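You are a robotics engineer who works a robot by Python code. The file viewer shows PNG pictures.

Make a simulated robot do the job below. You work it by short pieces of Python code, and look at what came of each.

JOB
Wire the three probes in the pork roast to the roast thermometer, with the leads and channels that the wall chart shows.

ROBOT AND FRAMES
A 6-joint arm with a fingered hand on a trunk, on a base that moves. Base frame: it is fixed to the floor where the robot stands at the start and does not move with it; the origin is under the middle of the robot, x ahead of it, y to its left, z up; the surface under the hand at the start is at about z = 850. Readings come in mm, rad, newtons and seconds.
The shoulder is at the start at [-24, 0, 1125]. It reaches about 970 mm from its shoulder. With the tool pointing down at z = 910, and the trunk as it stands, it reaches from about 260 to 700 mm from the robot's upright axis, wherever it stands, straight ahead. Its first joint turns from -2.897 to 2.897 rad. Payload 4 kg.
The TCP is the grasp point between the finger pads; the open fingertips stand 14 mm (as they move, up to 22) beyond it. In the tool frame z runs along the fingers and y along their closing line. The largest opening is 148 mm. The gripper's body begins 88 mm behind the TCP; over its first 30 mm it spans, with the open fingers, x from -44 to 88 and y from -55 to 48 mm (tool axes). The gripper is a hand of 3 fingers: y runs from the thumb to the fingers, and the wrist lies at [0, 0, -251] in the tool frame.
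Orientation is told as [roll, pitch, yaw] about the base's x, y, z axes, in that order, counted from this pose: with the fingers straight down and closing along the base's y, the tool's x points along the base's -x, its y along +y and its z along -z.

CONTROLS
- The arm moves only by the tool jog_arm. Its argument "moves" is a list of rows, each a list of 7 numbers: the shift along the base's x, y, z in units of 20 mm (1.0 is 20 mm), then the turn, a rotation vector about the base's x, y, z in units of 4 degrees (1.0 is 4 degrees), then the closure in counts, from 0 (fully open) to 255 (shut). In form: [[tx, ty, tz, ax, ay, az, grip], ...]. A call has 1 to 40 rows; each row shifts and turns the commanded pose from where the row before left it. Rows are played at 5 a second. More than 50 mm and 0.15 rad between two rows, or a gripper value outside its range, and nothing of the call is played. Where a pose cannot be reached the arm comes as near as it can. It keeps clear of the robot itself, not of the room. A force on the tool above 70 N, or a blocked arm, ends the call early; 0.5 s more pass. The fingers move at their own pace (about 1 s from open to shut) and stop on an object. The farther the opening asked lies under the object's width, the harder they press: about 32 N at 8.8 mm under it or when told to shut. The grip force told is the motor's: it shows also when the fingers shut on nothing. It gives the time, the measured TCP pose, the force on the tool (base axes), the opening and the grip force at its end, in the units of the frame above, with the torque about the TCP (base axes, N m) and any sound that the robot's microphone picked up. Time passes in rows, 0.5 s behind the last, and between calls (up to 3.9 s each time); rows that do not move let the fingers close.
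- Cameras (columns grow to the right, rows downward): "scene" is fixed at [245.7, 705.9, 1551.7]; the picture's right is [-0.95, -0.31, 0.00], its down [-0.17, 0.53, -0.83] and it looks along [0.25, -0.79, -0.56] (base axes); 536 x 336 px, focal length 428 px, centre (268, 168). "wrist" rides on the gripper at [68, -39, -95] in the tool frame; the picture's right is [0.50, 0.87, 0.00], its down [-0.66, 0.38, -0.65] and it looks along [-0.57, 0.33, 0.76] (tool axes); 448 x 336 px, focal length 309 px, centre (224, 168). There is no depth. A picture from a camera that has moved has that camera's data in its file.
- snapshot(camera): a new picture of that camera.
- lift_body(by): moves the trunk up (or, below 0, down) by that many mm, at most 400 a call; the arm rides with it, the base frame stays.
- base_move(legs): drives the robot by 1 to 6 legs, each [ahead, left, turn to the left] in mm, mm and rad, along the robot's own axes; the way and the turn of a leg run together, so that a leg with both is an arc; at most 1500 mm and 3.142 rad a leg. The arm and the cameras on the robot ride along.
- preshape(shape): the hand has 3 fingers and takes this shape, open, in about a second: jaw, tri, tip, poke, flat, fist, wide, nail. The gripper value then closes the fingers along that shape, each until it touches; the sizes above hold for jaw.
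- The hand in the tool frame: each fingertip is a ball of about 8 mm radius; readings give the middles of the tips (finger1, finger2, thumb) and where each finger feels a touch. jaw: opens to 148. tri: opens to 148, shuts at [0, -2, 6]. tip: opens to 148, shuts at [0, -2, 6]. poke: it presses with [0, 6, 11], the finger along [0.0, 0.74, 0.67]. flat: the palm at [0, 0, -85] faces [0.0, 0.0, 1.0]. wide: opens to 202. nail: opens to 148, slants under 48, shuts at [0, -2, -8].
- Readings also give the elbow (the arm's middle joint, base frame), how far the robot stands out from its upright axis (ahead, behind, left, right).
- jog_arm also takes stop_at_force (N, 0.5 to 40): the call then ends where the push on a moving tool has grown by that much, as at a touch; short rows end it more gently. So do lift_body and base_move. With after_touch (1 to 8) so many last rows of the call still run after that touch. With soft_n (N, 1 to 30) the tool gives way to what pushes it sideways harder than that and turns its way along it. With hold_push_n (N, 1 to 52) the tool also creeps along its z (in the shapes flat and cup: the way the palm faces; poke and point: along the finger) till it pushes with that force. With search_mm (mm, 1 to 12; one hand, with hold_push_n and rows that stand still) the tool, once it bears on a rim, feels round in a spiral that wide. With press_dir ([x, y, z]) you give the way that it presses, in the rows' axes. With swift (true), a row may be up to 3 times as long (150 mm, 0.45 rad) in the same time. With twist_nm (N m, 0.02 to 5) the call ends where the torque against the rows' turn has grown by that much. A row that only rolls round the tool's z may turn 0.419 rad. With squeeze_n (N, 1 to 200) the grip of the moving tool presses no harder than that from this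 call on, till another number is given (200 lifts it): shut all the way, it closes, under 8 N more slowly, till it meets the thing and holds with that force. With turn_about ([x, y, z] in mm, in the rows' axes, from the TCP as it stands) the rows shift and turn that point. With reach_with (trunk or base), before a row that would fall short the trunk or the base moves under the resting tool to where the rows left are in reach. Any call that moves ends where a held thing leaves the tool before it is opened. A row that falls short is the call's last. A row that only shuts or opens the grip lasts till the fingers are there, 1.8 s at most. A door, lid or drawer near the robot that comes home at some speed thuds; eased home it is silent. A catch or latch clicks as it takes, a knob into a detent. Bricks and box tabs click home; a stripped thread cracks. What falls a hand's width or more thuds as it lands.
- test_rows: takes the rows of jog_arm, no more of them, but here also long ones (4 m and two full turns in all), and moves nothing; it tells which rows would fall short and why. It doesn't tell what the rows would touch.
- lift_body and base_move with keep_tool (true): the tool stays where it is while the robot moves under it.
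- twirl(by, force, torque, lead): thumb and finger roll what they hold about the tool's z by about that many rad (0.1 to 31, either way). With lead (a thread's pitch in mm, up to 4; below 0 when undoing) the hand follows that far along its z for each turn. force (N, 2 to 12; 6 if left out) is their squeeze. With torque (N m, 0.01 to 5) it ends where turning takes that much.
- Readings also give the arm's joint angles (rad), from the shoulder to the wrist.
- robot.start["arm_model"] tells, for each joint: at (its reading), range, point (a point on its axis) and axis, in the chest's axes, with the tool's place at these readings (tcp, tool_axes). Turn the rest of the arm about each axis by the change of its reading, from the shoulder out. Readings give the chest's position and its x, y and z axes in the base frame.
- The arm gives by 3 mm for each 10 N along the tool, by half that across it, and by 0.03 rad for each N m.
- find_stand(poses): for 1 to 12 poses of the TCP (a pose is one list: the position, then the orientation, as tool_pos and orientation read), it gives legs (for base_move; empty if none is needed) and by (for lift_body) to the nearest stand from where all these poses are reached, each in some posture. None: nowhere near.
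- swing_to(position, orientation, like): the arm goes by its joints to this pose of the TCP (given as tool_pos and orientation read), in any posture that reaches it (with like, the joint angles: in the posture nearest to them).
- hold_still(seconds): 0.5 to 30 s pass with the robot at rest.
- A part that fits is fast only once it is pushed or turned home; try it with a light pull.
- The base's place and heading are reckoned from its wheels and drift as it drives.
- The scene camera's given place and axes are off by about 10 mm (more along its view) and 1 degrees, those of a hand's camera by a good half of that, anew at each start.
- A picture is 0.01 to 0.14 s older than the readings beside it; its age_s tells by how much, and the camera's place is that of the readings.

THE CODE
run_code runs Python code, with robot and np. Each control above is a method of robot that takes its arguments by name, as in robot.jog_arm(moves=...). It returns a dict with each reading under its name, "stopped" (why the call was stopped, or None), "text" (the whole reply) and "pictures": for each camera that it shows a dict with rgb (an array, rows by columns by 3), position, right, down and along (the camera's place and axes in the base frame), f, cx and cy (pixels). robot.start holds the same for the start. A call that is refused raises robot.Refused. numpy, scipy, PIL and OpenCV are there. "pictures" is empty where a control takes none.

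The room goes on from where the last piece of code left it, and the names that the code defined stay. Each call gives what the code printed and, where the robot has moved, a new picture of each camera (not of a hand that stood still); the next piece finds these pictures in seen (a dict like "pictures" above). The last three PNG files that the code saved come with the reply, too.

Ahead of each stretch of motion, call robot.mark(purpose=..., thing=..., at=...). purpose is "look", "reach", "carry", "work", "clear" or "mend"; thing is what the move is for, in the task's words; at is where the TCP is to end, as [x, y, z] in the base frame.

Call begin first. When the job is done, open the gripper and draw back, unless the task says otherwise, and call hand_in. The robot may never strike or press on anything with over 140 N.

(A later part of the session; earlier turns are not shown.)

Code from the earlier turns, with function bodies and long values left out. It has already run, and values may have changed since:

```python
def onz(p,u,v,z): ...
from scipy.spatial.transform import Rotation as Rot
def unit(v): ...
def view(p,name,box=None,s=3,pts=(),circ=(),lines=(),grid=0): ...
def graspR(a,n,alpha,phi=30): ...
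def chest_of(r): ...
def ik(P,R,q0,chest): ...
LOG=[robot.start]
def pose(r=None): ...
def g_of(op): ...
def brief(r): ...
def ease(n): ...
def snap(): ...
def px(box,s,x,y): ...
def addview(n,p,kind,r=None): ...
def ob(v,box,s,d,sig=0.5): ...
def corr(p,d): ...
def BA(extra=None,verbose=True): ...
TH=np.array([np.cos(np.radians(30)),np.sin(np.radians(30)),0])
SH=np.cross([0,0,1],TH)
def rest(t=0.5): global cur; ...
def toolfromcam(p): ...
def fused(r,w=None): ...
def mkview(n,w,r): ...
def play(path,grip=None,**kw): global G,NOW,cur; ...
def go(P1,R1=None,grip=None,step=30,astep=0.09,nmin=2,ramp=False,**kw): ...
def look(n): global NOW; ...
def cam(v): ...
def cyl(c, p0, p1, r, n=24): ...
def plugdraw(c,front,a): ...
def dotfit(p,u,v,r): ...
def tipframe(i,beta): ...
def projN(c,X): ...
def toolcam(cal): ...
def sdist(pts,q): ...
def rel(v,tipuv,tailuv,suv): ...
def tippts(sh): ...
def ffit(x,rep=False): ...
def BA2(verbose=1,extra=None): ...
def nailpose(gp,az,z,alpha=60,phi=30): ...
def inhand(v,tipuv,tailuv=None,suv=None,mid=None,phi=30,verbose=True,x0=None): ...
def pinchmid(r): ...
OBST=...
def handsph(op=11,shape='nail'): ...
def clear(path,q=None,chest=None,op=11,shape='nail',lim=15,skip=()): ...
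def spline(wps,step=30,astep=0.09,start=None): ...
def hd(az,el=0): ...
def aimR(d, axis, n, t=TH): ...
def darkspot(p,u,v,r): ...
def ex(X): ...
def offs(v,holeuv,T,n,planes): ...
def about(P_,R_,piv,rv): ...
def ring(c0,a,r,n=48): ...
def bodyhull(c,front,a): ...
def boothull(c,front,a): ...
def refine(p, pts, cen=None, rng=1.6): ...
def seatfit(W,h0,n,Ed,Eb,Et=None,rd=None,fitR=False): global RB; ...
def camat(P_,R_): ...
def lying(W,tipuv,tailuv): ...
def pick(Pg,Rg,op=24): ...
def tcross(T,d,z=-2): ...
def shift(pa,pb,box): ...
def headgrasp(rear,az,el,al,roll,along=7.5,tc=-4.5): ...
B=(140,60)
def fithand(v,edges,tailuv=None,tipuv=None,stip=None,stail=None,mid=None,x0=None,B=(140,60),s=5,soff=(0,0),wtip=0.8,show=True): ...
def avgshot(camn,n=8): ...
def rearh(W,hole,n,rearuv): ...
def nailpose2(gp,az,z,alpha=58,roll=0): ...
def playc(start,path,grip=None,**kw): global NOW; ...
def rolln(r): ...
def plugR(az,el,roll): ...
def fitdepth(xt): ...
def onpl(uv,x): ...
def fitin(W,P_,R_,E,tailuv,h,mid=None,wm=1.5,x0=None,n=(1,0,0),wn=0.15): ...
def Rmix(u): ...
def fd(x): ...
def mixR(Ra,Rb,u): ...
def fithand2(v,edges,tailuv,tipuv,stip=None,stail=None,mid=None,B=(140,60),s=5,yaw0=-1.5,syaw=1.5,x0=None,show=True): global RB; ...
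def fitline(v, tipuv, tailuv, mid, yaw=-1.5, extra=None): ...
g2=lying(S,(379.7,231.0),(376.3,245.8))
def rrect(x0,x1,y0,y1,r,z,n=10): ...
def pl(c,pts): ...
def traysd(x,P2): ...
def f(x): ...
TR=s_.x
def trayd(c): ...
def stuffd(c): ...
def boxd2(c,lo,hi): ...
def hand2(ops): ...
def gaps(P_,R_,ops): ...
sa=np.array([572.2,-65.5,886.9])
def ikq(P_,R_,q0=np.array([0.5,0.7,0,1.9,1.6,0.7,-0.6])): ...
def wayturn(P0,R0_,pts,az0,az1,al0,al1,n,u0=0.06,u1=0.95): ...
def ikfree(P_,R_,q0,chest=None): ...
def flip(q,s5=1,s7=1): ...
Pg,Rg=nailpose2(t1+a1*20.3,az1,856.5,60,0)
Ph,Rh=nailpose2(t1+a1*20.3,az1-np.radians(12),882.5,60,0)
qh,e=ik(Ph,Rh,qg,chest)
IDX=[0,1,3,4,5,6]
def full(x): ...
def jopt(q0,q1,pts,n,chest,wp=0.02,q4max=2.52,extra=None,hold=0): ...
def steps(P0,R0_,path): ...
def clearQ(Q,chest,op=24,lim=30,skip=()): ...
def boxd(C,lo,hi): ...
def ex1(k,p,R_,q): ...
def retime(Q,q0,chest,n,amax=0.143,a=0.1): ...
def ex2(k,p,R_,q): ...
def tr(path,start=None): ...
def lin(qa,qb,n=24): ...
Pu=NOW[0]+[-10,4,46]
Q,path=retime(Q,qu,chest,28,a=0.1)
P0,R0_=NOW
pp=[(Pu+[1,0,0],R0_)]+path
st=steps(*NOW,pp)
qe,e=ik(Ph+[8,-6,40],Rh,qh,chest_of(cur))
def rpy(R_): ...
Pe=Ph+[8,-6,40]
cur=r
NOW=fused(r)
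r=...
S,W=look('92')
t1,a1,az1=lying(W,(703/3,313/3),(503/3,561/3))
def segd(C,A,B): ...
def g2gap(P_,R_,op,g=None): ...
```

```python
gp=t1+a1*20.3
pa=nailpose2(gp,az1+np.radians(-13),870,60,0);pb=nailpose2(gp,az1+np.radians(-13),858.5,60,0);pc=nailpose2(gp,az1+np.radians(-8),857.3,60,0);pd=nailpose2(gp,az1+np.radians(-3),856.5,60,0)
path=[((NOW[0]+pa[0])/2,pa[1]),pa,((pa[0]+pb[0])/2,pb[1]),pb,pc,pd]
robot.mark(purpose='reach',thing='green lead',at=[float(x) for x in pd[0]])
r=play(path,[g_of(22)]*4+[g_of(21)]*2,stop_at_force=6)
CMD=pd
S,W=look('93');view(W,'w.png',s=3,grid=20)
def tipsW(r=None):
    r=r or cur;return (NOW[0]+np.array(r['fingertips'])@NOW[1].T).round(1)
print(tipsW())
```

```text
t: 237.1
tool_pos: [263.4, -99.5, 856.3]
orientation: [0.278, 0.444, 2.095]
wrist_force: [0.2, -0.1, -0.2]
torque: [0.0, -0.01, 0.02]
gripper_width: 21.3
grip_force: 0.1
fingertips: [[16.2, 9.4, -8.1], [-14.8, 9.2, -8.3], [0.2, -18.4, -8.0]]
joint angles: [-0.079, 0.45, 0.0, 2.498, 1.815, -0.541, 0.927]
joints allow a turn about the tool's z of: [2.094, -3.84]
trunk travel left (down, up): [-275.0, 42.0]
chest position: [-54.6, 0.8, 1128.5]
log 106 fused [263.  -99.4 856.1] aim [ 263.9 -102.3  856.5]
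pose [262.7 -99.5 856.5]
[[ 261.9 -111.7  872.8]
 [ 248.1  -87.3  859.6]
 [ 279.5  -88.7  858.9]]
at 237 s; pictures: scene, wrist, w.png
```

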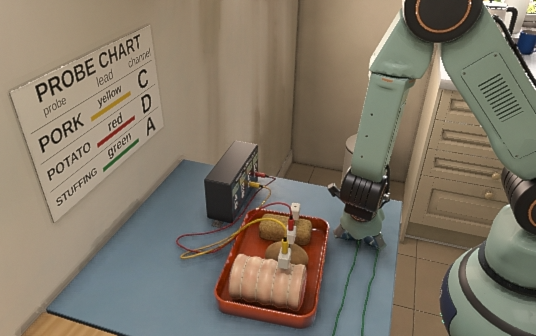

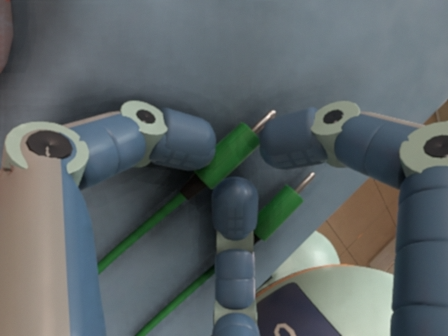

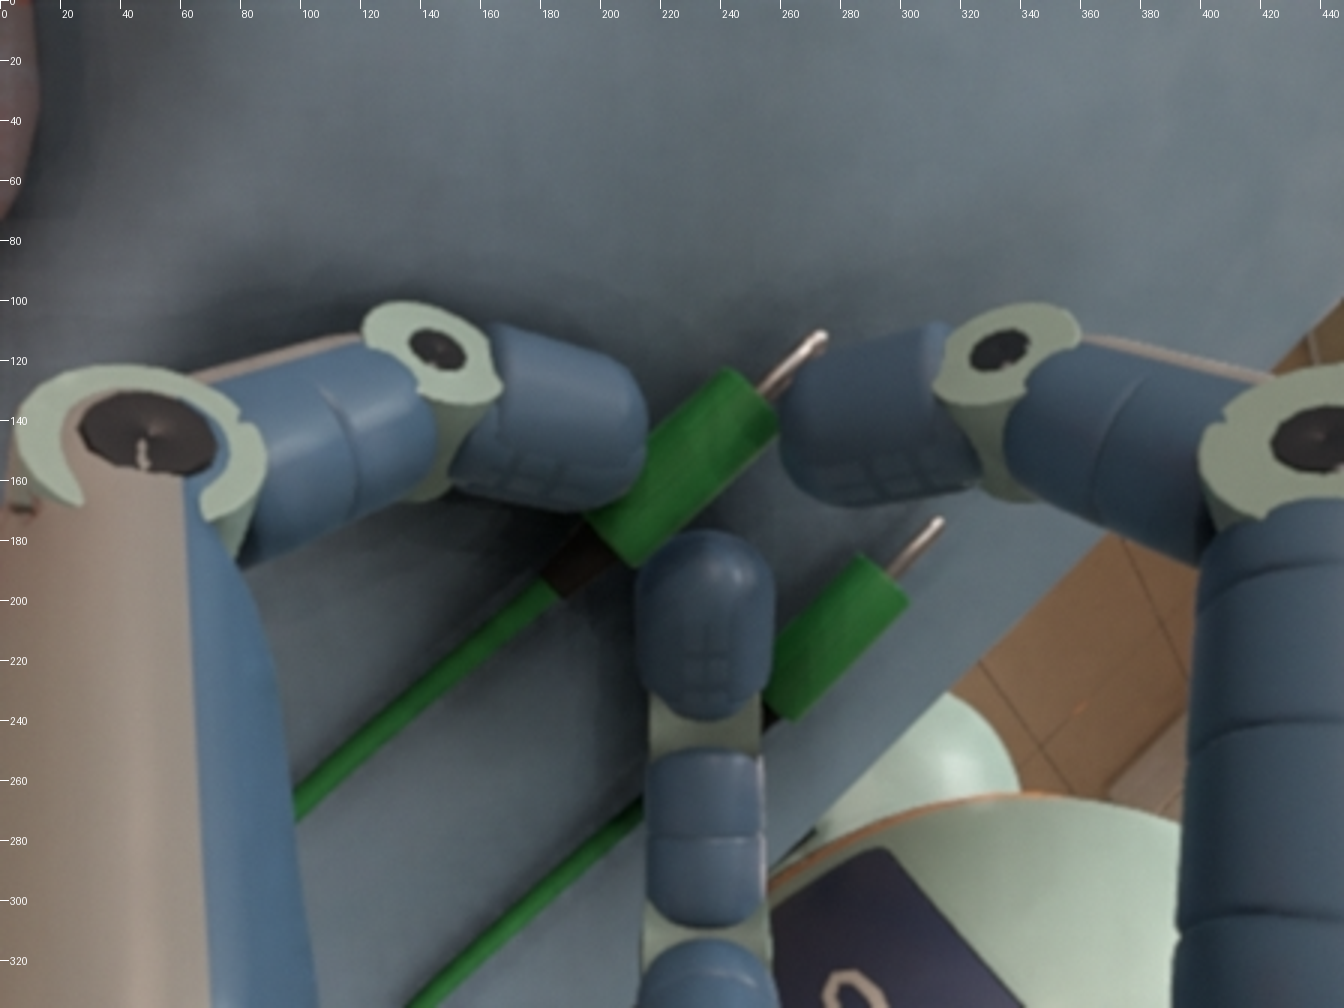

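```python
t1,a1,az1=lying(W,(826/3,334/3),(550/3,590/3))
tp=onz(W,942/3,520/3,855.5);rr=onz(W,777/3,705/3,855.5);print('g2 tip',tp.round(1),'rear',rr.round(1),np.degrees(np.arctan2(*(tp-rr)[[1,0]])).round(1))
pn=nailpose2(t1+a1*20.3,az1+np.radians(-3),856.5,60,0);print(pn[0].round(1),NOW[0].round(1),np.degrees(Rot.from_matrix(pn[1]@NOW[1].T).as_rotvec()).round(1))
for k in range(len(LOG)-1,-1,-1):
    if 'touch' in LOG[k] and k>80: print(k,LOG[k]['tool_pos'],LOG[k]['gripper_width'],LOG[k].get('grip_force'),LOG[k]['touch'])
```

```text
tail [265.4 -72.9 855.5] az -91.1 len 51.7
g2 tip [ 221.7 -123.8  855.5] rear [217.7 -83.1 855.5] -84.3
[ 264.4 -101.5  856.5] [262.7 -99.5 856.5] [-0.3 -0.1 -0.5]
100 [386.6, 146.0, 1019.4] 0.1 14.1 [[-0.8, -0.2, -2.4], [-4.9, 0.8, -0.7], [-3.1, -4.5, -1.7]]
99 [386.6, 145.7, 1014.5] 2.7 22.3 [[-1.0, -1.6, -4.0], [-6.1, 0.2, -2.8], [-3.5, -4.3, -2.3]]
98 [387.5, 145.0, 1023.2] 2.5 6.5 [[0.0, 0.2, -2.5], [-4.2, 1.1, -4.0], [-1.5, -4.1, -4.8]]
96 [388.1, 146.9, 1002.5] 10.3 15.4 [[3.3, -1.1, -5.2], [-9.4, 0.0, -1.8], [-3.1, -10.5, -3.6]]
95 [389.5, 149.2, 1011.6] 10.7 10.9 [[4.4, 0.7, -3.6], [-7.7, 0.2, -3.6], [-2.8, -9.8, -4.9]]
94 [383.3, 147.9, 1027.0] 10.9 10.7 [[4.1, -0.6, -4.4], [-7.7, 0.2, -3.4], [-2.9, -9.2, -4.3]]
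93 [698.3, 246.9, 881.0] 10.6 10.2 [[6.6, -0.3, -3.1], [-8.1, 1.2, -2.5], [-4.0, -10.1, -3.7]]
92 [698.3, 246.9, 881.0] 10.5 10.1 [[3.5, -1.1, -4.7], [-8.4, 0.2, -1.2], [-3.1, -10.1, -4.6]]
91 [698.3, 246.9, 881.1] 11.5 10.5 [[2.2, -1.4, -5.8], [-9.2, -0.3, -2.5], [-3.9, -10.2, -4.2]]
90 [698.5, 246.9, 881.1] 13.4 5.9 [[6.6, 0.6, -2.4], [-9.7, 0.7, -3.8], [-4.3, -10.3, -6.0]]
89 [705.7, 252.2, 855.4] 13.5 7.2 [[5.3, -0.7, -5.2], [-7.9, 1.6, -3.1], [-4.4, -10.4, -3.3]]
88 [705.3, 250.2, 857.0] 22.8 0.1 [None, [-21.2, 7.1, -0.7], [-4.9, -23.3, -1.0]]
86 [540.5, -163.4, 890.0] 1.3 20.1 [[0.3, 0.1, -4.0], [-5.0, 2.0, -3.5], [-2.1, -5.0, -1.8]]
85 [543.3, -163.2, 889.8] 4.0 23.2 [[1.1, -0.3, -3.6], [-4.8, 0.0, -4.1], [-2.3, -5.0, -1.9]]
84 [538.1, -163.3, 888.7] 3.1 20.5 [[1.7, -0.2, -4.2], [-4.9, 0.1, -3.6], [-2.3, -5.0, -3.6]]
83 [538.2, -163.3, 888.5] 3.4 20.3 [[0.9, -0.7, -3.8], [-4.5, 0.4, -4.6], [-1.2, -4.8, -3.7]]
82 [532.2, -162.2, 888.4] 2.6 5.4 [[2.3, 1.5, 0.5], [-4.1, 0.9, -6.0], [-0.9, -3.9, -5.7]]
at 237 s; pictures: none, as the robot has not moved
```

```python
Pq,Rq=pn
def at(z,dx=0,dy=0): return (np.array([Pq[0]+dx,Pq[1]+dy,z]),Rq)
r=play([at(856.3,0.2,-1.2),at(855.6,0.2,-1.2),at(855.0,0.2,-1.2)],g_of(21),stop_at_force=6)
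CMD=at(855.0,0.2,-1.2)
print(tipsW())
```

```text
t: 238.2
tool_pos: [267.4, -104.3, 857.1]
orientation: [0.281, 0.45, 2.088]
wrist_force: [-0.9, 0.3, 2.3]
torque: [0.07, -0.02, 0.06]
gripper_width: 21.3
grip_force: 0.0
fingertips: [[16.2, 9.4, -8.1], [-15.3, 9.5, -8.2], [-0.8, -17.9, -8.6]]
touch: [-, [-20.8, 6.8, -1.1], [-4.9, -42.4, -6.9]]
joint angles: [-0.072, 0.457, 0.0, 2.487, 1.815, -0.546, 0.929]
joints allow a turn about the tool's z of: [2.094, -3.84]
trunk travel left (down, up): [-275.0, 42.0]
chest position: [-54.7, 0.8, 1128.5]
log 107 fused [ 266.6 -103.3  856.1] aim [ 264.6 -102.7  855. ]
[[ 265.7 -115.4  872.5]
 [ 251.6  -90.8  859. ]
 [ 282.6  -91.8  858.8]]
at 238 s; pictures: scene, wrist
```

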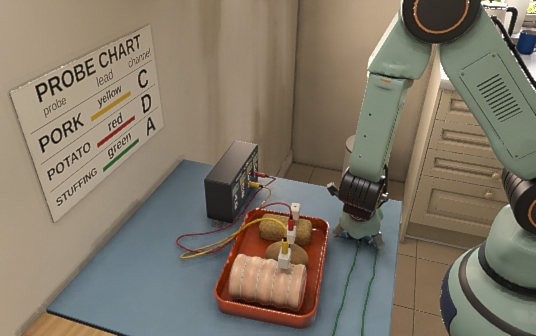

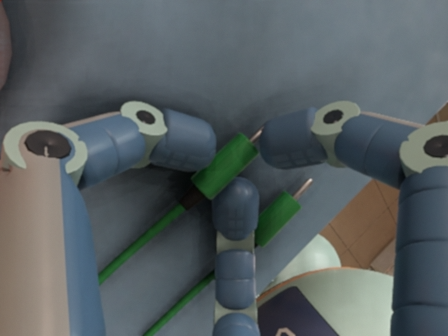

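```python
S,W=look('94');view(W,'w.png',box=(140,60,340,260),s=5,grid=10)
print(tipsW())
```

```text
pose [ 265.9 -103.5  856.1]
[[ 264.9 -115.6  872.5]
 [ 250.8  -90.9  858.9]
 [ 281.8  -92.   858.7]]
at 238 s; pictures: w.png
```

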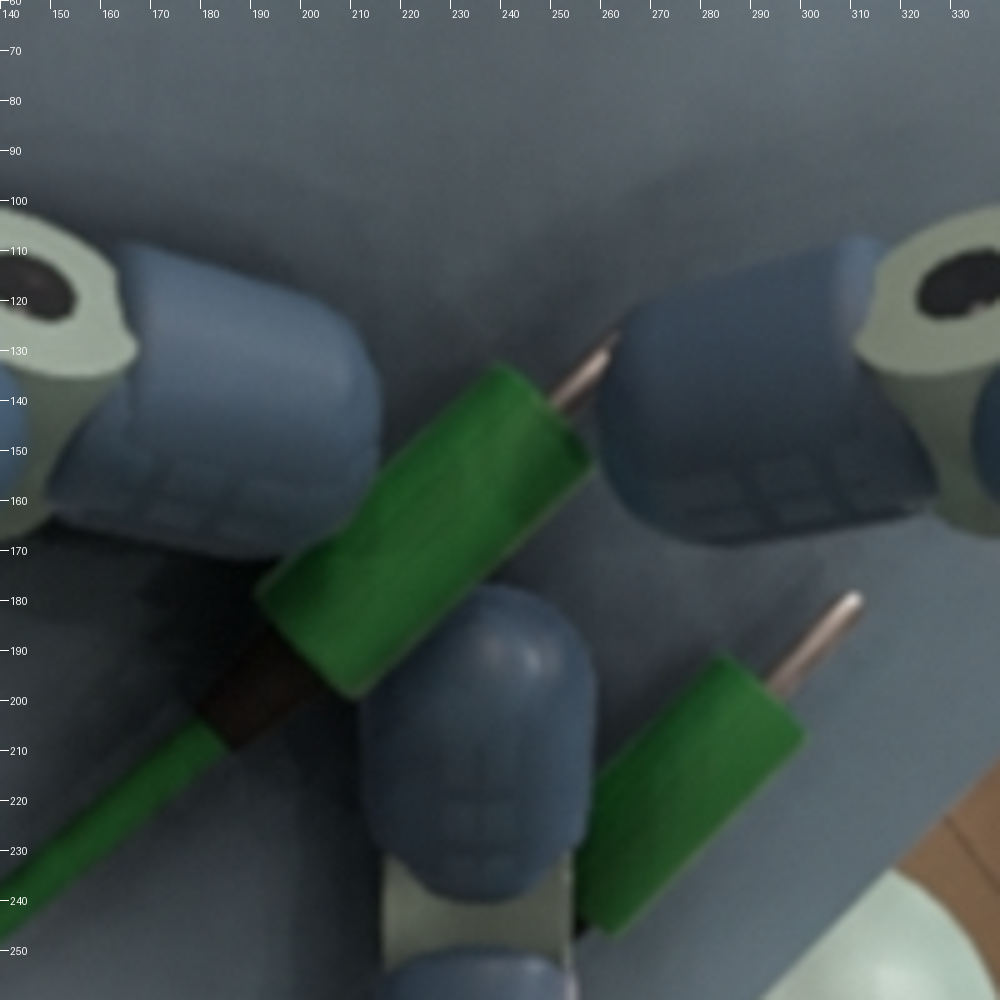

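```python
tl=onz(W,*px(B,5,215,730),855.5);fr=onz(W,*px(B,5,545,412),855.5);a_=unit(fr-tl);print(tl.round(1),fr.round(1),np.linalg.norm(fr-tl).round(1),np.degrees(np.arctan2(a_[1],a_[0])).round(1))
pn2=nailpose2(tl+a_*20.3,np.arctan2(a_[1],a_[0]),856.5,60,0);e=pn2[0]-NOW[0];print('err',e.round(1))
dx,dy=0.2+np.clip(e[0],-1,1)*0.6,-1.2+np.clip(e[1],-2,2)*0.6
path=[at(z,dx,dy) for z in (854.3,853.6,852.8,852.2,852.2,852.2)]
r=playc(CMD,path,[g_of(19),g_of(15.5),255,255,255,255],squeeze_n=7);CMD=path[-1]
S,W=look('95');view(W,'w.png',box=(140,60,340,260),s=5,grid=10);print(tipsW())
```

```text
[266.  -73.6 855.5] [ 265.6 -111.3  855.5] 37.8 -90.6
err [-0.1  1.2  0.4]
t: 240.0
tool_pos: [265.8, -103.1, 854.3]
orientation: [0.279, 0.451, 2.084]
wrist_force: [1.1, -0.6, 7.1]
mean force: [0.65, -0.4, 7.63]
torque: [0.05, -0.02, 0.03]
gripper_width: 15.0
grip_force: 5.1
fingertips: [[11.0, 6.4, -10.1], [-11.6, 7.4, -8.8], [-0.2, -14.8, -9.4]]
touch: [[6.9, 2.0, -4.3], [-9.3, 0.8, -3.9], [-3.5, -9.0, -5.5]]
joint angles: [-0.075, 0.463, 0.0, 2.487, 1.808, -0.548, 0.942]
joints allow a turn about the tool's z of: [2.094, -3.84]
trunk travel left (down, up): [-275.0, 42.0]
chest position: [-54.7, 0.9, 1128.5]
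log 108 fused [ 265.6 -102.5  854. ] aim [ 264.5 -102.   852.2]
pose [ 265.8 -102.7  854. ]
[[ 265.2 -108.6  869.1]
 [ 254.3  -91.9  858.4]
 [ 279.3  -92.4  858.4]]
at 240 s; pictures: scene, wrist, w.png
```

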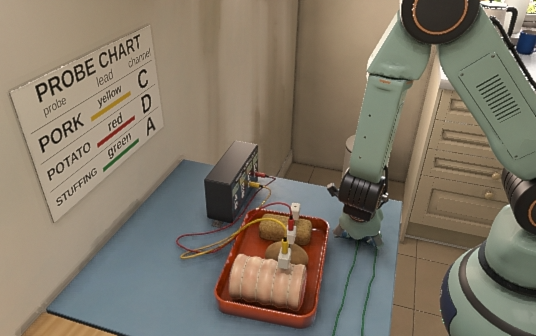

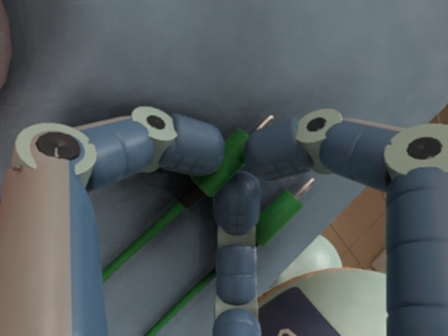

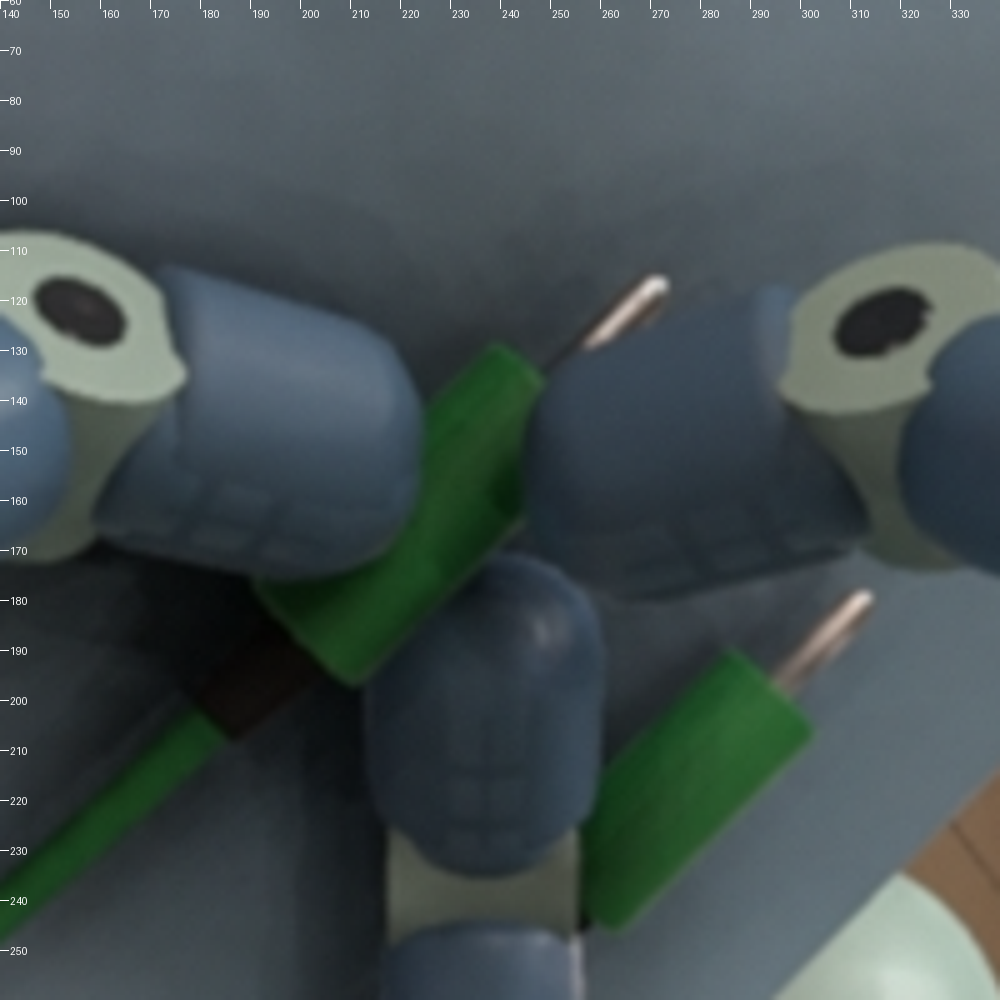

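```python
robot.mark(purpose='carry',thing='green lead',at=[513.,-67.,888.])
path=[at(z,dx,dy) for z in (854,856,859,865,873,881,886)]
r=playc(CMD,path,255,squeeze_n=8);CMD=path[-1]
S,W=look('96');view(W,'w.png',box=(140,60,340,260),s=5,grid=10)
```

```text
t: 241.8
tool_pos: [264.3, -102.1, 886.3]
orientation: [0.28, 0.449, 2.087]
wrist_force: [0.0, -0.3, -0.4]
torque: [-0.03, 0.0, 0.0]
gripper_width: 13.1
grip_force: 5.8
fingertips: [[10.0, 5.8, -9.7], [-11.6, 7.4, -8.8], [0.2, -14.5, -8.9]]
touch: [[5.8, 1.0, -1.6], [-9.0, 0.9, -4.3], [-3.8, -8.7, -3.5]]
joint angles: [-0.079, 0.349, 0.0, 2.505, 1.955, -0.578, 0.77]
joints allow a turn about the tool's z of: [2.269, -3.665]
trunk travel left (down, up): [-275.0, 42.0]
chest position: [-54.7, 0.8, 1128.5]
log 109 fused [ 264.  -101.7  886.4] aim [ 264.5 -102.   886. ]
pose [ 263.8 -101.6  886.2]
at 242 s; pictures: scene, wrist, w.png
```

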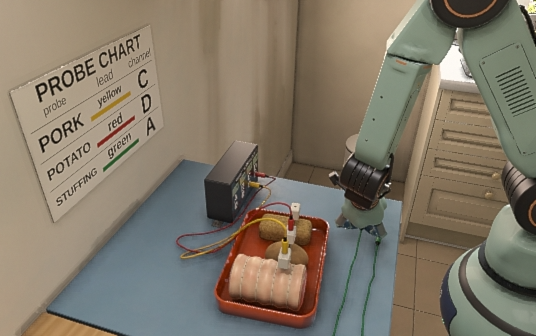

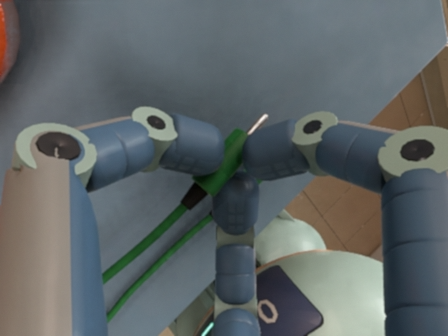

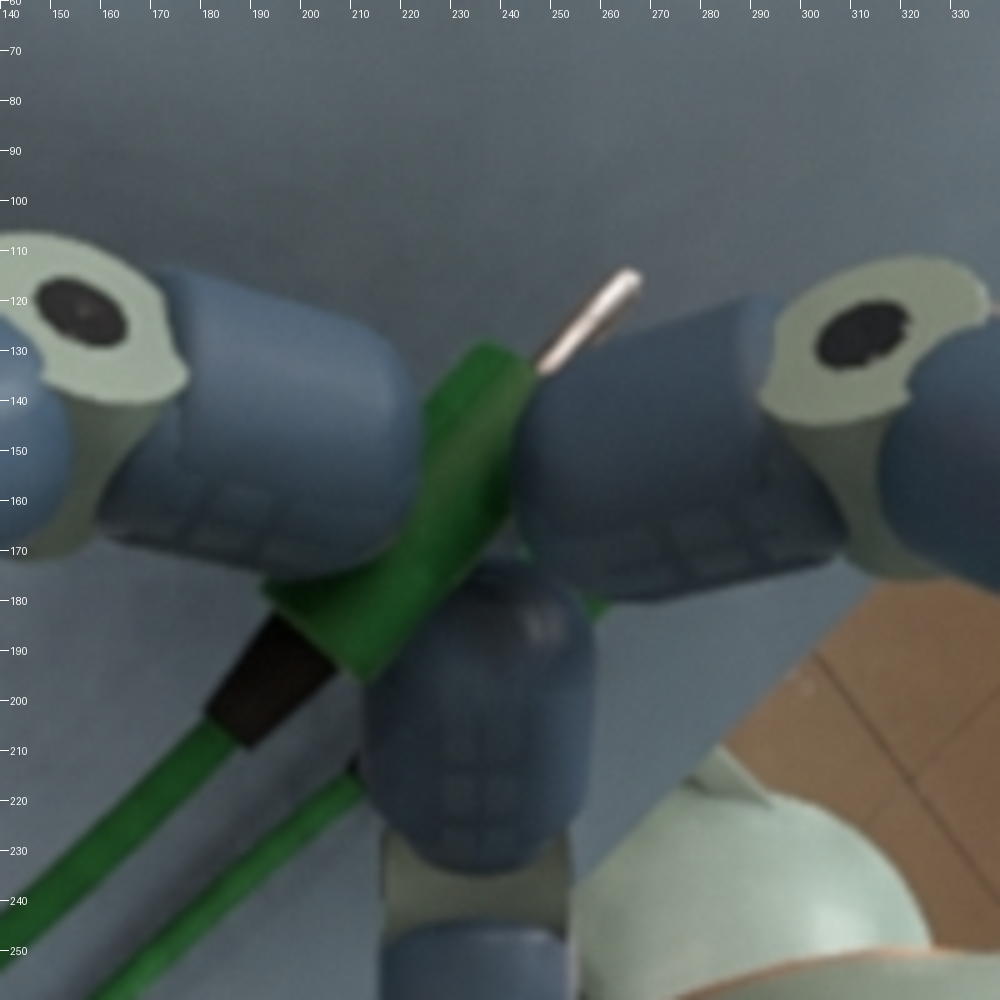

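```python
T,d=fitline('W96',np.array(px(B,5,635,273)),np.array(px(B,5,228,730)),pinchmid(cur),-3)
r=playc(CMD,[CMD]*3,255,squeeze_n=13)
S,W=look('97');view(W,'w.png',box=(140,60,340,260),s=5,grid=10)
```

```text
tip [15.4  6.6 15.5] alpha 51.5 yaw -3.0 len 51.6 pinch-tip 31.0 res [ 0.   0.   0.1  0.  -0.   0.3 -0.1  0. ]
t: 242.5
tool_pos: [264.5, -102.2, 886.2]
orientation: [0.28, 0.451, 2.087]
wrist_force: [0.0, -0.5, -0.6]
mean force: [0.19, -0.17, 0.03]
torque: [0.03, 0.01, -0.01]
gripper_width: 12.6
grip_force: 9.3
fingertips: [[9.1, 5.2, -10.3], [-11.6, 7.4, -8.8], [0.2, -14.5, -8.9]]
touch: [[5.0, 0.6, -2.8], [-9.0, 0.2, -3.0], [-3.9, -9.7, -4.2]]
joint angles: [-0.079, 0.351, 0.0, 2.505, 1.955, -0.578, 0.77]
joints allow a turn about the tool's z of: [2.269, -3.665]
trunk travel left (down, up): [-275.0, 42.0]
chest position: [-54.5, 0.8, 1128.5]
log 110 fused [ 263.9 -101.8  886.1] aim [ 264.5 -102.   886. ]
pose [ 263.8 -101.6  885.9]
at 243 s; pictures: scene, wrist, w.png
```

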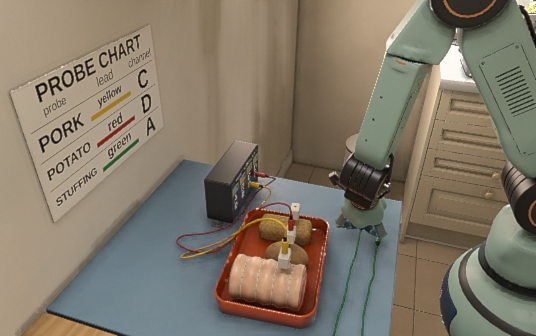

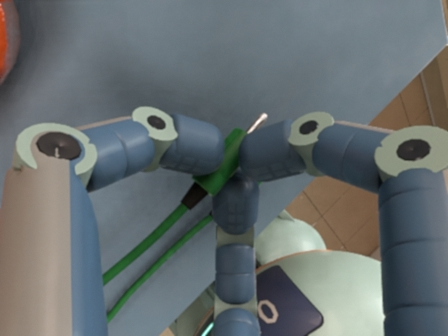

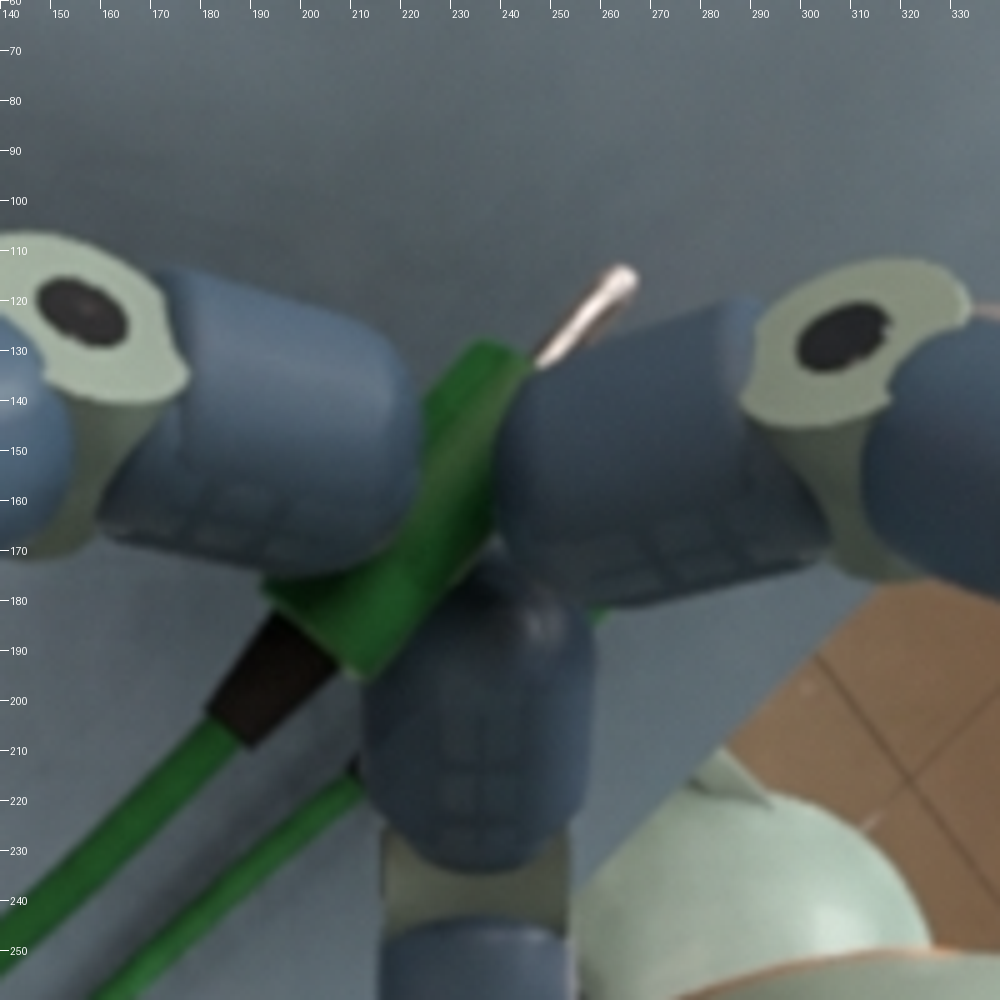

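```python
T,d=fitline('W97',np.array(px(B,5,630,272)),np.array(px(B,5,228,730)),pinchmid(cur),-3)
for k in range(len(LOG)):
    r=LOG[k]
    if 'tool_pos' not in r: continue
    P_,R_=pose(r)
    if P_[0]>520 and P_[1]<-140:
        ft=np.array(r['fingertips'])
        print(k,P_.round(1),'el',np.degrees(np.arcsin(-R_[2,2])).round(1),'az',np.degrees(np.arctan2(R_[1,2],R_[0,2])).round(1),'w',r['gripper_width'],'gf',r['grip_force'],'F',r['wrist_force'],'rho',np.hypot(ft[:,0],ft[:,1]).round(1),'touch',r.get('touch'),str(r['stopped'])[:20],r.get('sound',''))
```

```text
tip [15.2  6.3 15.8] alpha 50.9 yaw -3.0 len 51.5 pinch-tip 31.1 res [-0.  -0.  -0.1 -0.1  0.  -0.5  0.2  0. ]
21 [ 539.4 -210.5  893.2] el 40.0 az 1.5 w 9.7 gf 14.1 F [0.2, -0.5, -0.2] rho [ 8.5 13.1 12.5] touch [[2.9, 2.1, -2.7], [-9.6, 0.5, -4.3], [-3.7, -7.4, -4.0]] None 
22 [ 542.4 -210.6  891. ] el 40.0 az 1.5 w 9.7 gf 13.9 F [-0.5, 0.5, 0.1] rho [ 8.5 13.1 12.5] touch [[2.9, 1.4, -3.7], [-10.1, 1.1, -4.0], [-4.0, -8.2, -3.7]] None 
23 [ 546.6 -209.   889.8] el 40.0 az 1.5 w 9.7 gf 18.1 F [-0.3, -0.4, 1.0] rho [ 8.5 14.1 12.5] touch [[3.2, 1.7, -2.9], [-10.6, 0.8, -3.6], [-4.1, -7.7, -4.4]] stopped in row 4: th 
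24 [ 555.4 -208.6  892.7] el 39.6 az 1.6 w 9.4 gf 20.1 F [-2.6, -0.5, 1.1] rho [ 8.9 12.5 13. ] touch [[3.1, 1.1, -2.8], [-10.3, 0.0, -4.1], [-4.2, -8.7, -4.6]] stopped in row 12: t 
25 [ 561.4 -210.1  889.8] el 36.0 az 1.5 w 10.1 gf 19.9 F [-14.2, 0.2, 4.4] rho [ 2.1 13.6 13. ] touch [[-2.4, -2.8, -10.6], [-9.4, 1.2, -3.2], [-3.8, -8.9, -3.9]] None 
26 [ 564.7 -209.1  889.8] el 36.9 az 1.5 w 7.8 gf 32.0 F [-14.5, 0.1, 3.4] rho [ 1.6 13.6 13. ] touch [[-8.7, -5.2, -16.6], [-11.0, 1.3, -3.0], [-4.4, -7.4, -3.2]] None 
27 [ 541.8 -210.3  885.9] el 17.7 az 0.0 w 23.7 gf 0.0 F [-0.1, -0.7, 0.0] rho [19.2 20.4 19.5] touch None None 
28 [ 537.2 -210.8  887. ] el 17.3 az -0.0 w 3.9 gf 11.7 F [1.2, 0.8, 2.1] rho [11.   9.   8.3] touch [[5.7, 1.9, -2.2], [-2.1, 1.0, -8.2], [0.1, -4.4, -9.5]] None 
29 [ 544.4 -210.4  887.1] el 17.4 az -0.2 w 6.0 gf 20.3 F [-20.9, 0.3, 3.1] rho [10.1  7.8  8.3] touch [[5.1, 2.3, -4.2], [-1.7, 0.9, -5.0], [0.2, -4.3, -7.3]] None 
30 [ 541.2 -210.   886.4] el 17.2 az 0.1 w 3.8 gf 10.4 F [0.5, -0.9, 3.0] rho [11.1  8.7  8.3] touch [[5.9, 2.1, -2.3], [-1.8, 0.8, -7.8], [0.1, -3.4, -8.9]] None 
31 [ 542.  -209.7  888.2] el 17.2 az 0.1 w 2.8 gf 10.1 F [4.2, 0.1, 1.8] rho [11.1  8.7  8.4] touch [[5.0, 2.4, -0.2], [-1.5, 1.4, -7.9], [0.3, -4.2, -7.9]] None 
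32 [ 525.  -195.4  950.6] el 28.8 az 3.8 w 31.7 gf 0.1 F [0.8, -0.3, 0.1] rho [23.5 24.8 23.3] touch None None 
73 [ 536.7 -164.8  885.1] el 43.0 az -0.8 w 11.2 gf 11.1 F [-0.4, -0.1, -0.1] rho [ 9.9 12.  14.7] touch [[4.9, 1.7, -2.3], [-8.8, -0.5, -3.7], [-4.4, -9.2, -5.0]] None 
74 [ 536.5 -164.8  885.2] el 43.0 az -0.8 w 11.3 gf 11.0 F [-0.4, 0.5, -0.6] rho [ 9.9 12.  14.7] touch [[5.1, 1.1, -2.7], [-9.4, 0.2, -4.2], [-3.1, -9.6, -4.7]] None 
75 [ 548.2 -163.9  888.6] el 43.0 az -0.7 w 11.2 gf 14.8 F [-0.9, 0.6, -0.5] rho [ 9.8 12.  14.7] touch [[4.3, 0.1, -3.1], [-8.7, -0.1, -3.2], [-4.8, -8.1, -4.5]] stopped in row 8: th 
76 [ 549.8 -164.1  888.1] el 43.0 az -0.7 w 10.6 gf 16.3 F [-1.7, -0.6, 0.7] rho [ 8.7 12.6 14.7] touch [[2.4, 0.1, -2.5], [-9.4, -0.3, -4.5], [-3.1, -10.3, -5.7]] stopped in row 7: th 
77 [ 549.9 -164.1  887.8] el 43.0 az -0.8 w 11.4 gf 11.2 F [-1.6, -0.1, 0.3] rho [ 9.3 12.6 14.7] touch [[3.8, 0.5, -2.6], [-9.8, 0.1, -5.3], [-2.8, -9.2, -7.4]] None 
78 [ 552.9 -162.2  893.3] el 42.9 az -0.8 w 10.6 gf 15.9 F [0.4, -0.3, 1.2] rho [ 9.3 11.8 14.7] touch [[4.2, 0.7, -3.2], [-9.8, -0.4, -4.7], [-2.3, -9.1, -6.5]] stopped in row 8: th 
79 [ 555.  -163.   888.5] el 36.5 az 1.7 w 10.1 gf 16.2 F [-1.4, 0.7, 2.2] rho [ 6.4 11.8 13.5] touch [[0.0, -0.9, -6.8], [-8.7, 0.7, -4.2], [-3.8, -8.2, -5.2]] stopped in row 9: th 
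80 [ 563.8 -161.7  892.9] el 36.7 az 1.7 w 1.6 gf 18.9 F [-7.3, 8.5, 4.3] rho [ 4.2  6.3 10.9] touch [None, None, [-3.0, -8.2, -2.3]] None 
81 [ 533.8 -161.6  889.8] el 18.9 az 1.4 w 21.5 gf 0.1 F [0.1, -0.4, -0.2] rho [17.9 19.4 19.2] touch None None 
82 [ 532.2 -162.2  888.4] el 18.8 az 1.5 w 2.6 gf 5.4 F [-2.4, -0.5, 0.7] rho [ 8.5  9.2 10.2] touch [[2.3, 1.5, 0.5], [-4.1, 0.9, -6.0], [-0.9, -3.9, -5.7]] None 
83 [ 538.2 -163.3  888.5] el 18.7 az 1.4 w 3.4 gf 20.3 F [-7.6, 1.4, 4.7] rho [ 7.8  9.9 10.2] touch [[0.9, -0.7, -3.8], [-4.5, 0.4, -4.6], [-1.2, -4.8, -3.7]] stopped in row 16: t 
84 [ 538.1 -163.3  888.7] el 18.8 az 1.5 w 3.1 gf 20.5 F [-7.3, 0.0, 2.8] rho [ 7.8  9.9 10.2] touch [[1.7, -0.2, -4.2], [-4.9, 0.1, -3.6], [-2.3, -5.0, -3.6]] None 
85 [ 543.3 -163.2  889.8] el 19.2 az 1.4 w 4.0 gf 23.2 F [-25.3, 2.5, 0.5] rho [ 7.   9.5 10.2] touch [[1.1, -0.3, -3.6], [-4.8, 0.0, -4.1], [-2.3, -5.0, -1.9]] None 
86 [ 540.5 -163.4  890. ] el 18.5 az 1.3 w 1.3 gf 20.1 F [9.7, 0.4, 3.6] rho [5.8 9.6 8.8] touch [[0.3, 0.1, -4.0], [-5.0, 2.0, -3.5], [-2.1, -5.0, -1.8]] None
at 243 s; pictures: none, as the robot has not moved
```

```python
PM=pinchmid(cur);print(PM)
def held(al,yaw=-3):
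    al,yw=np.radians([al,yaw]);dd=np.cos(yw)*(np.sin(al)*TH+np.cos(al)*np.array([0,0,1.]))+np.sin(yw)*SH
    return PM+31.1*dd,dd
def rho1(al): return np.interp(al,[25,36.5,43,51],[2.1,6.4,9,10.5])
def allgaps(P_,R_,ops,T_=None,d_=None):
    L=hand2(ops);C=np.array([P_+R_@c for _,c,_ in L]);r=np.array([x for _,_,x in L]);out={}
    for nm,dd in (('tray',trayd(C)),('stuff',stuffd(C)),('mat',C[:,2]-849.5),('face',boxd2(C,*OBST['thermo'])),('pst',boxd2(C,*OBST['p_stuffing'])),('plugC',boxd2(C,*OBST['plugC']))):
        k=np.argmin(dd-r);out[nm]=(round(float((dd-r)[k]),1),L[k][0])
    if T_ is not None:
        s=np.array([41.5,44,47,49,51.3]);Cb=P_+(T_-s[:,None]*d_)@R_.T;rb=np.array([5.75,3.6,3.2,2.9,2.6])
        lat=traysd(TR,Cb[:,:2]);out['boot']=(round(float((trayd(Cb)-rb).min()),1),'')
    return {k:v for k,v in out.items() if v[0]<9}
def poseA(al,psi,depth,tilt,tdir,yaw=-3):
    T_,d_=held(al,yaw);ax=unit(np.array([1.,0,0])-np.tan(np.radians(tilt))*rolln(tdir));R_=aimR(d_,ax,rolln(-psi))
    return sa+[0.6,0,0]+ax*depth-R_@T_,R_,T_,d_
for al in (51,44,38):
    for psi in (35,45,55):
        for depth,tilt,td in ((0,7,-10),(6,2,-45)):
            P_,R_,T_,d_=poseA(al,psi,depth,tilt,td);print(al,psi,depth,tilt,allgaps(P_,R_,(rho1(al),13.5,14.5),T_,d_))
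```

```text
[-6.45 -4.75 -3.6 ]
51 35 0 7 {'tray': (5.2, 'f2k0'), 'face': (-5.9, 'f0k2'), 'boot': (-0.8, '')}
51 35 6 2 {'tray': (4.3, 'f2k0.5'), 'face': (-8.6, 'f0k1'), 'boot': (-1.4, '')}
51 45 0 7 {'tray': (6.7, 'f2k0'), 'face': (-5.3, 'f0k2'), 'boot': (-0.8, '')}
51 45 6 2 {'tray': (6.4, 'f2k0.25'), 'face': (-8.6, 'f0k1'), 'boot': (-1.4, '')}
51 55 0 7 {'tray': (6.7, 'f1k0.5'), 'face': (-4.4, 'f0k2'), 'boot': (-0.8, '')}
51 55 6 2 {'tray': (8.2, 'f2k0.25'), 'mat': (7.0, 'f1k2'), 'face': (-8.6, 'f0k1'), 'boot': (-1.4, '')}
44 35 0 7 {'tray': (4.8, 'f2k0'), 'face': (-0.3, 'f0k1'), 'boot': (-0.8, '')}
44 35 6 2 {'tray': (3.6, 'f2k0.5'), 'face': (-3.6, 'f0k1'), 'boot': (-1.4, '')}
44 45 0 7 {'tray': (6.3, 'f2k0'), 'face': (0.1, 'f0k1'), 'boot': (-0.8, '')}
44 45 6 2 {'tray': (5.8, 'f2k0.25'), 'face': (-3.6, 'f0k1'), 'boot': (-1.4, '')}
44 55 0 7 {'tray': (5.4, 'f1k0.75'), 'face': (0.6, 'f0k1'), 'boot': (-0.8, '')}
44 55 6 2 {'tray': (7.6, 'f2k0.25'), 'mat': (3.7, 'f1k2'), 'face': (-3.6, 'f0k1'), 'boot': (-1.4, '')}
38 35 0 7 {'tray': (4.5, 'f2k0'), 'face': (4.8, 'f0k1'), 'boot': (-0.8, '')}
38 35 6 2 {'tray': (2.9, 'f2k0.5'), 'stuff': (7.8, 'f2k2'), 'face': (1.5, 'f0k1'), 'boot': (-1.4, '')}
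38 45 0 7 {'tray': (6.0, 'f2k0'), 'face': (5.1, 'f0k1'), 'boot': (-0.8, '')}
38 45 6 2 {'tray': (5.3, 'f2k0.25'), 'mat': (7.1, 'f1k2'), 'face': (1.5, 'f0k1'), 'boot': (-1.4, '')}
38 55 0 7 {'tray': (4.2, 'f1k1'), 'mat': (8.1, 'f1k2'), 'face': (5.6, 'f0k1'), 'boot': (-0.8, '')}
38 55 6 2 {'tray': (7.1, 'f2k0.25'), 'mat': (0.9, 'f1k2'), 'face': (1.5, 'f0k1'), 'boot': (-1.4, '')}
at 243 s; pictures: none, as the robot has not moved
```

```python
def handR(az,el,psi):
    a=hd(az);l=np.cross([0,0,1.],a)
    return graspR(a,np.array([0,0,1.])*np.cos(np.radians(psi))-l*np.sin(np.radians(psi)),el)
psi=42;nA=rolln(-psi)
T38,d38=held(38);RA=aimR(d38,unit(np.array([1.,0,0])-np.tan(np.radians(4))*nA),nA)
print('el',np.degrees(np.arccos(RA[0,2])).round(1))
pinchpre=sa+[0.6-31-9,0,0]+nA*15+[0,-3,2]
PA=pinchpre-RA@PM;print(PA.round(1),'tip',(PA+RA@T).round(1),'tail',(PA+RA@(T-51.5*d)).round(1),allgaps(PA,RA,(10.5,13.8,14.5),T,d))
wps=[(np.array([285,-132,897.]),handR(285,55,0)),(np.array([345,-150,902.]),handR(318,47,3)),(np.array([430,-135,908.]),handR(350,44,18)),(np.array([500,-105,910.]),handR(358,43,36)),(PA,RA)]
path=spline(wps,step=16,astep=0.075,start=CMD)
print(len(path),steps(*CMD,path).max(0))
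Q=clear(path,op=12,lim=0);clearQ(Q,chest_of(cur),op=12,lim=25)
for (p,R_),q in list(zip(path,Q))[::3]: print(p.round(0),q[IDX].round(2),allgaps(p,R_,(10.5,13.8,14.5),T,d))
print(tr(path,CMD))
```

```text
el 42.1
[540.7 -81.8 901.9] tip [563.4 -81.9 903.8] tail [512.6 -77.  897.5] {'boot': (6.7, '')}
36 [13.834  0.077]
clearance {}
ik err 30.3 max dq [0.05 0.03 0.   0.05 0.18 0.04 0.1 ] q end [ 0.44  0.67  0.    2.08 -1.1  -0.91  2.22] min|q6| 0.58 q5 -1.14 1.92
{'thermo': (9.1, 'f0k1', 35), 'tray': (11.1, 'f2k1.5', 13), 'stuff': (2.4, 'f2k1', 34), 'table': (20.9, 'f1k1', 35), 'p_stuffing': (19.8, 'f2k2', 28)}
[ 266. -105.  887.] [-0.07  0.35  2.51  1.92 -0.58  0.77] {}
[ 272. -118.  892.] [-0.05  0.34  2.54  1.75 -0.58  0.8 ] {}
[ 283. -130.  896.] [-0.03  0.33  2.57  1.54 -0.59  0.84] {}
[ 298. -139.  899.] [-0.    0.35  2.57  1.33 -0.62  0.87] {}
[ 318. -146.  900.] [ 0.05  0.37  2.57  1.03 -0.64  0.94] {}
[ 343. -150.  902.] [ 0.15  0.38  2.57  0.63 -0.65  1.05] {}
[ 370. -148.  904.] [ 0.3   0.4   2.57  0.11 -0.69  1.22] {}
[ 400. -142.  906.] [ 0.44  0.43  2.57 -0.36 -0.8   1.39] {}
[ 433. -134.  908.] [ 0.53  0.48  2.44 -0.77 -0.82  1.65] {}
[ 470. -119.  910.] [ 0.55  0.56  2.29 -1.05 -0.89  1.94] {}
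[ 504. -103.  910.] [ 0.52  0.63  2.17 -1.14 -0.94  2.12] {}
[528. -89. 905.] [ 0.47  0.66  2.11 -1.13 -0.92  2.19] {}
would fall short: row 8, 11, 12, 16 (row 8: joint 3 at its end (1 is at the shoulder); short by 3.0 mm and 0.07 rad; another posture of the arm reaches the last pose; with reach_with the robot looks for a place from which the rows are in reach)
at 243 s; pictures: scene, wrist
```

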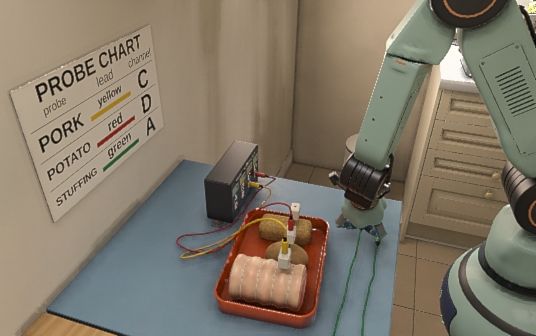

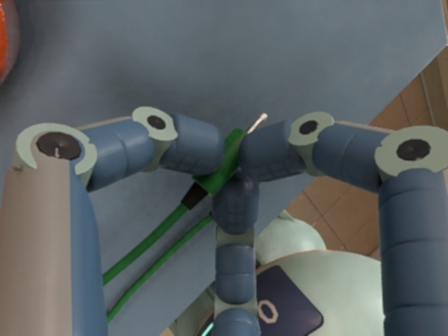

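```python
wps=[(np.array([288,-134,896.]),handR(271,58,0)),(np.array([350,-158,901.]),handR(288,55,0)),(np.array([430,-148,906.]),handR(323,49,8)),(np.array([497,-112,910.]),handR(352,44,31)),(PA,RA)]
path=spline(wps,step=16,astep=0.085,start=CMD)
print(len(path),steps(*CMD,path).max(0))
Q=clear(path,op=12,lim=0);clearQ(Q,chest_of(cur),op=12,lim=25)
for (p,R_),q in list(zip(path,Q))[::3]: print(p.round(0),q[IDX].round(2),allgaps(p,R_,(10.5,13.8,14.5),T,d))
print(tr(path,CMD))
```

```text
32 [14.183  0.089]
clearance {}
ik err 0.0 max dq [0.05 0.02 0.   0.04 0.22 0.04 0.12] q end [ 0.44  0.67  0.    2.08 -1.1  -0.91  2.22] min|q6| 0.53 q5 -1.1 1.94
{'thermo': (9.1, 'f0k1', 31), 'tray': (13.1, 'f2k0', 31), 'stuff': (2.2, 'f2k1', 30), 'table': (20.9, 'f1k1', 31), 'p_stuffing': (20.7, 'f2k2', 22)}
[ 268. -108.  888.] [-0.06  0.35  2.5   1.94 -0.58  0.75] {}
[ 283. -130.  895.] [-0.    0.34  2.48  1.88 -0.58  0.69] {}
[ 312. -147.  899.] [ 0.04  0.35  2.44  1.75 -0.58  0.64] {}
[ 350. -158.  901.] [ 0.07  0.37  2.4   1.53 -0.55  0.63] {}
[ 383. -156.  903.] [ 0.09  0.38  2.42  1.17 -0.53  0.77] {}
[ 413. -151.  905.] [ 0.16  0.39  2.44  0.65 -0.54  1.03] {}
[ 441. -145.  907.] [ 0.28  0.41  2.44  0.02 -0.59  1.39] {}
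[ 465. -133.  909.] [ 0.41  0.47  2.39 -0.54 -0.71  1.71] {}
[ 488. -118.  910.] [ 0.48  0.54  2.29 -0.88 -0.82  1.93] {}
[ 512. -102.  908.] [ 0.48  0.61  2.19 -1.03 -0.88  2.09] {}
[535. -86. 903.] [ 0.45  0.66  2.11 -1.09 -0.9   2.19] {}
every row is in reach
at 243 s; pictures: scene, wrist
```

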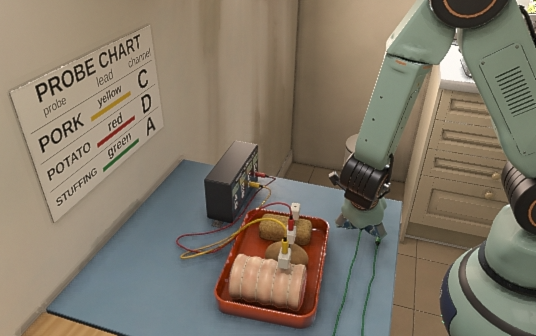

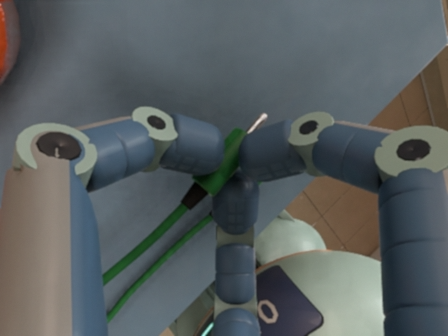

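```python
robot.mark(purpose='carry',thing='green lead',at=[float(x) for x in PA])
r=playc(CMD,path[:-2]+[(PA+[-2,-1,1],RA)],255,squeeze_n=16);CMD=(PA+[-2,-1,1],RA)
S,W=look('98');view(W,'w.png',s=3,grid=20);view(S,'s.png',box=(190,130,400,320),s=5)
```

```text
t: 249.2
tool_pos: [540.4, -83.3, 905.5]
orientation: [-0.478, 0.923, 3.058]
wrist_force: [-0.4, 0.5, 0.1]
torque: [-0.03, 0.01, 0.0]
gripper_width: 12.0
grip_force: 11.0
fingertips: [[9.2, 5.1, -9.2], [-11.7, 6.4, -9.3], [0.2, -14.5, -8.9]]
touch: [[5.2, 2.2, -2.4], [-8.7, -0.1, -5.5], [-3.7, -8.7, -5.7]]
joint angles: [0.445, 0.668, 0.0, 2.084, -1.11, -0.913, 2.222]
joints allow a turn about the tool's z of: [0.698, -5.236]
trunk travel left (down, up): [-275.0, 42.0]
chest position: [-54.5, 0.9, 1128.5]
log 111 fused [540.4 -83.2 905.1] aim [538.7 -82.8 902.9]
pose [539.9 -83.7 904.6]
at 249 s; pictures: scene, wrist, w.png, s.png
```

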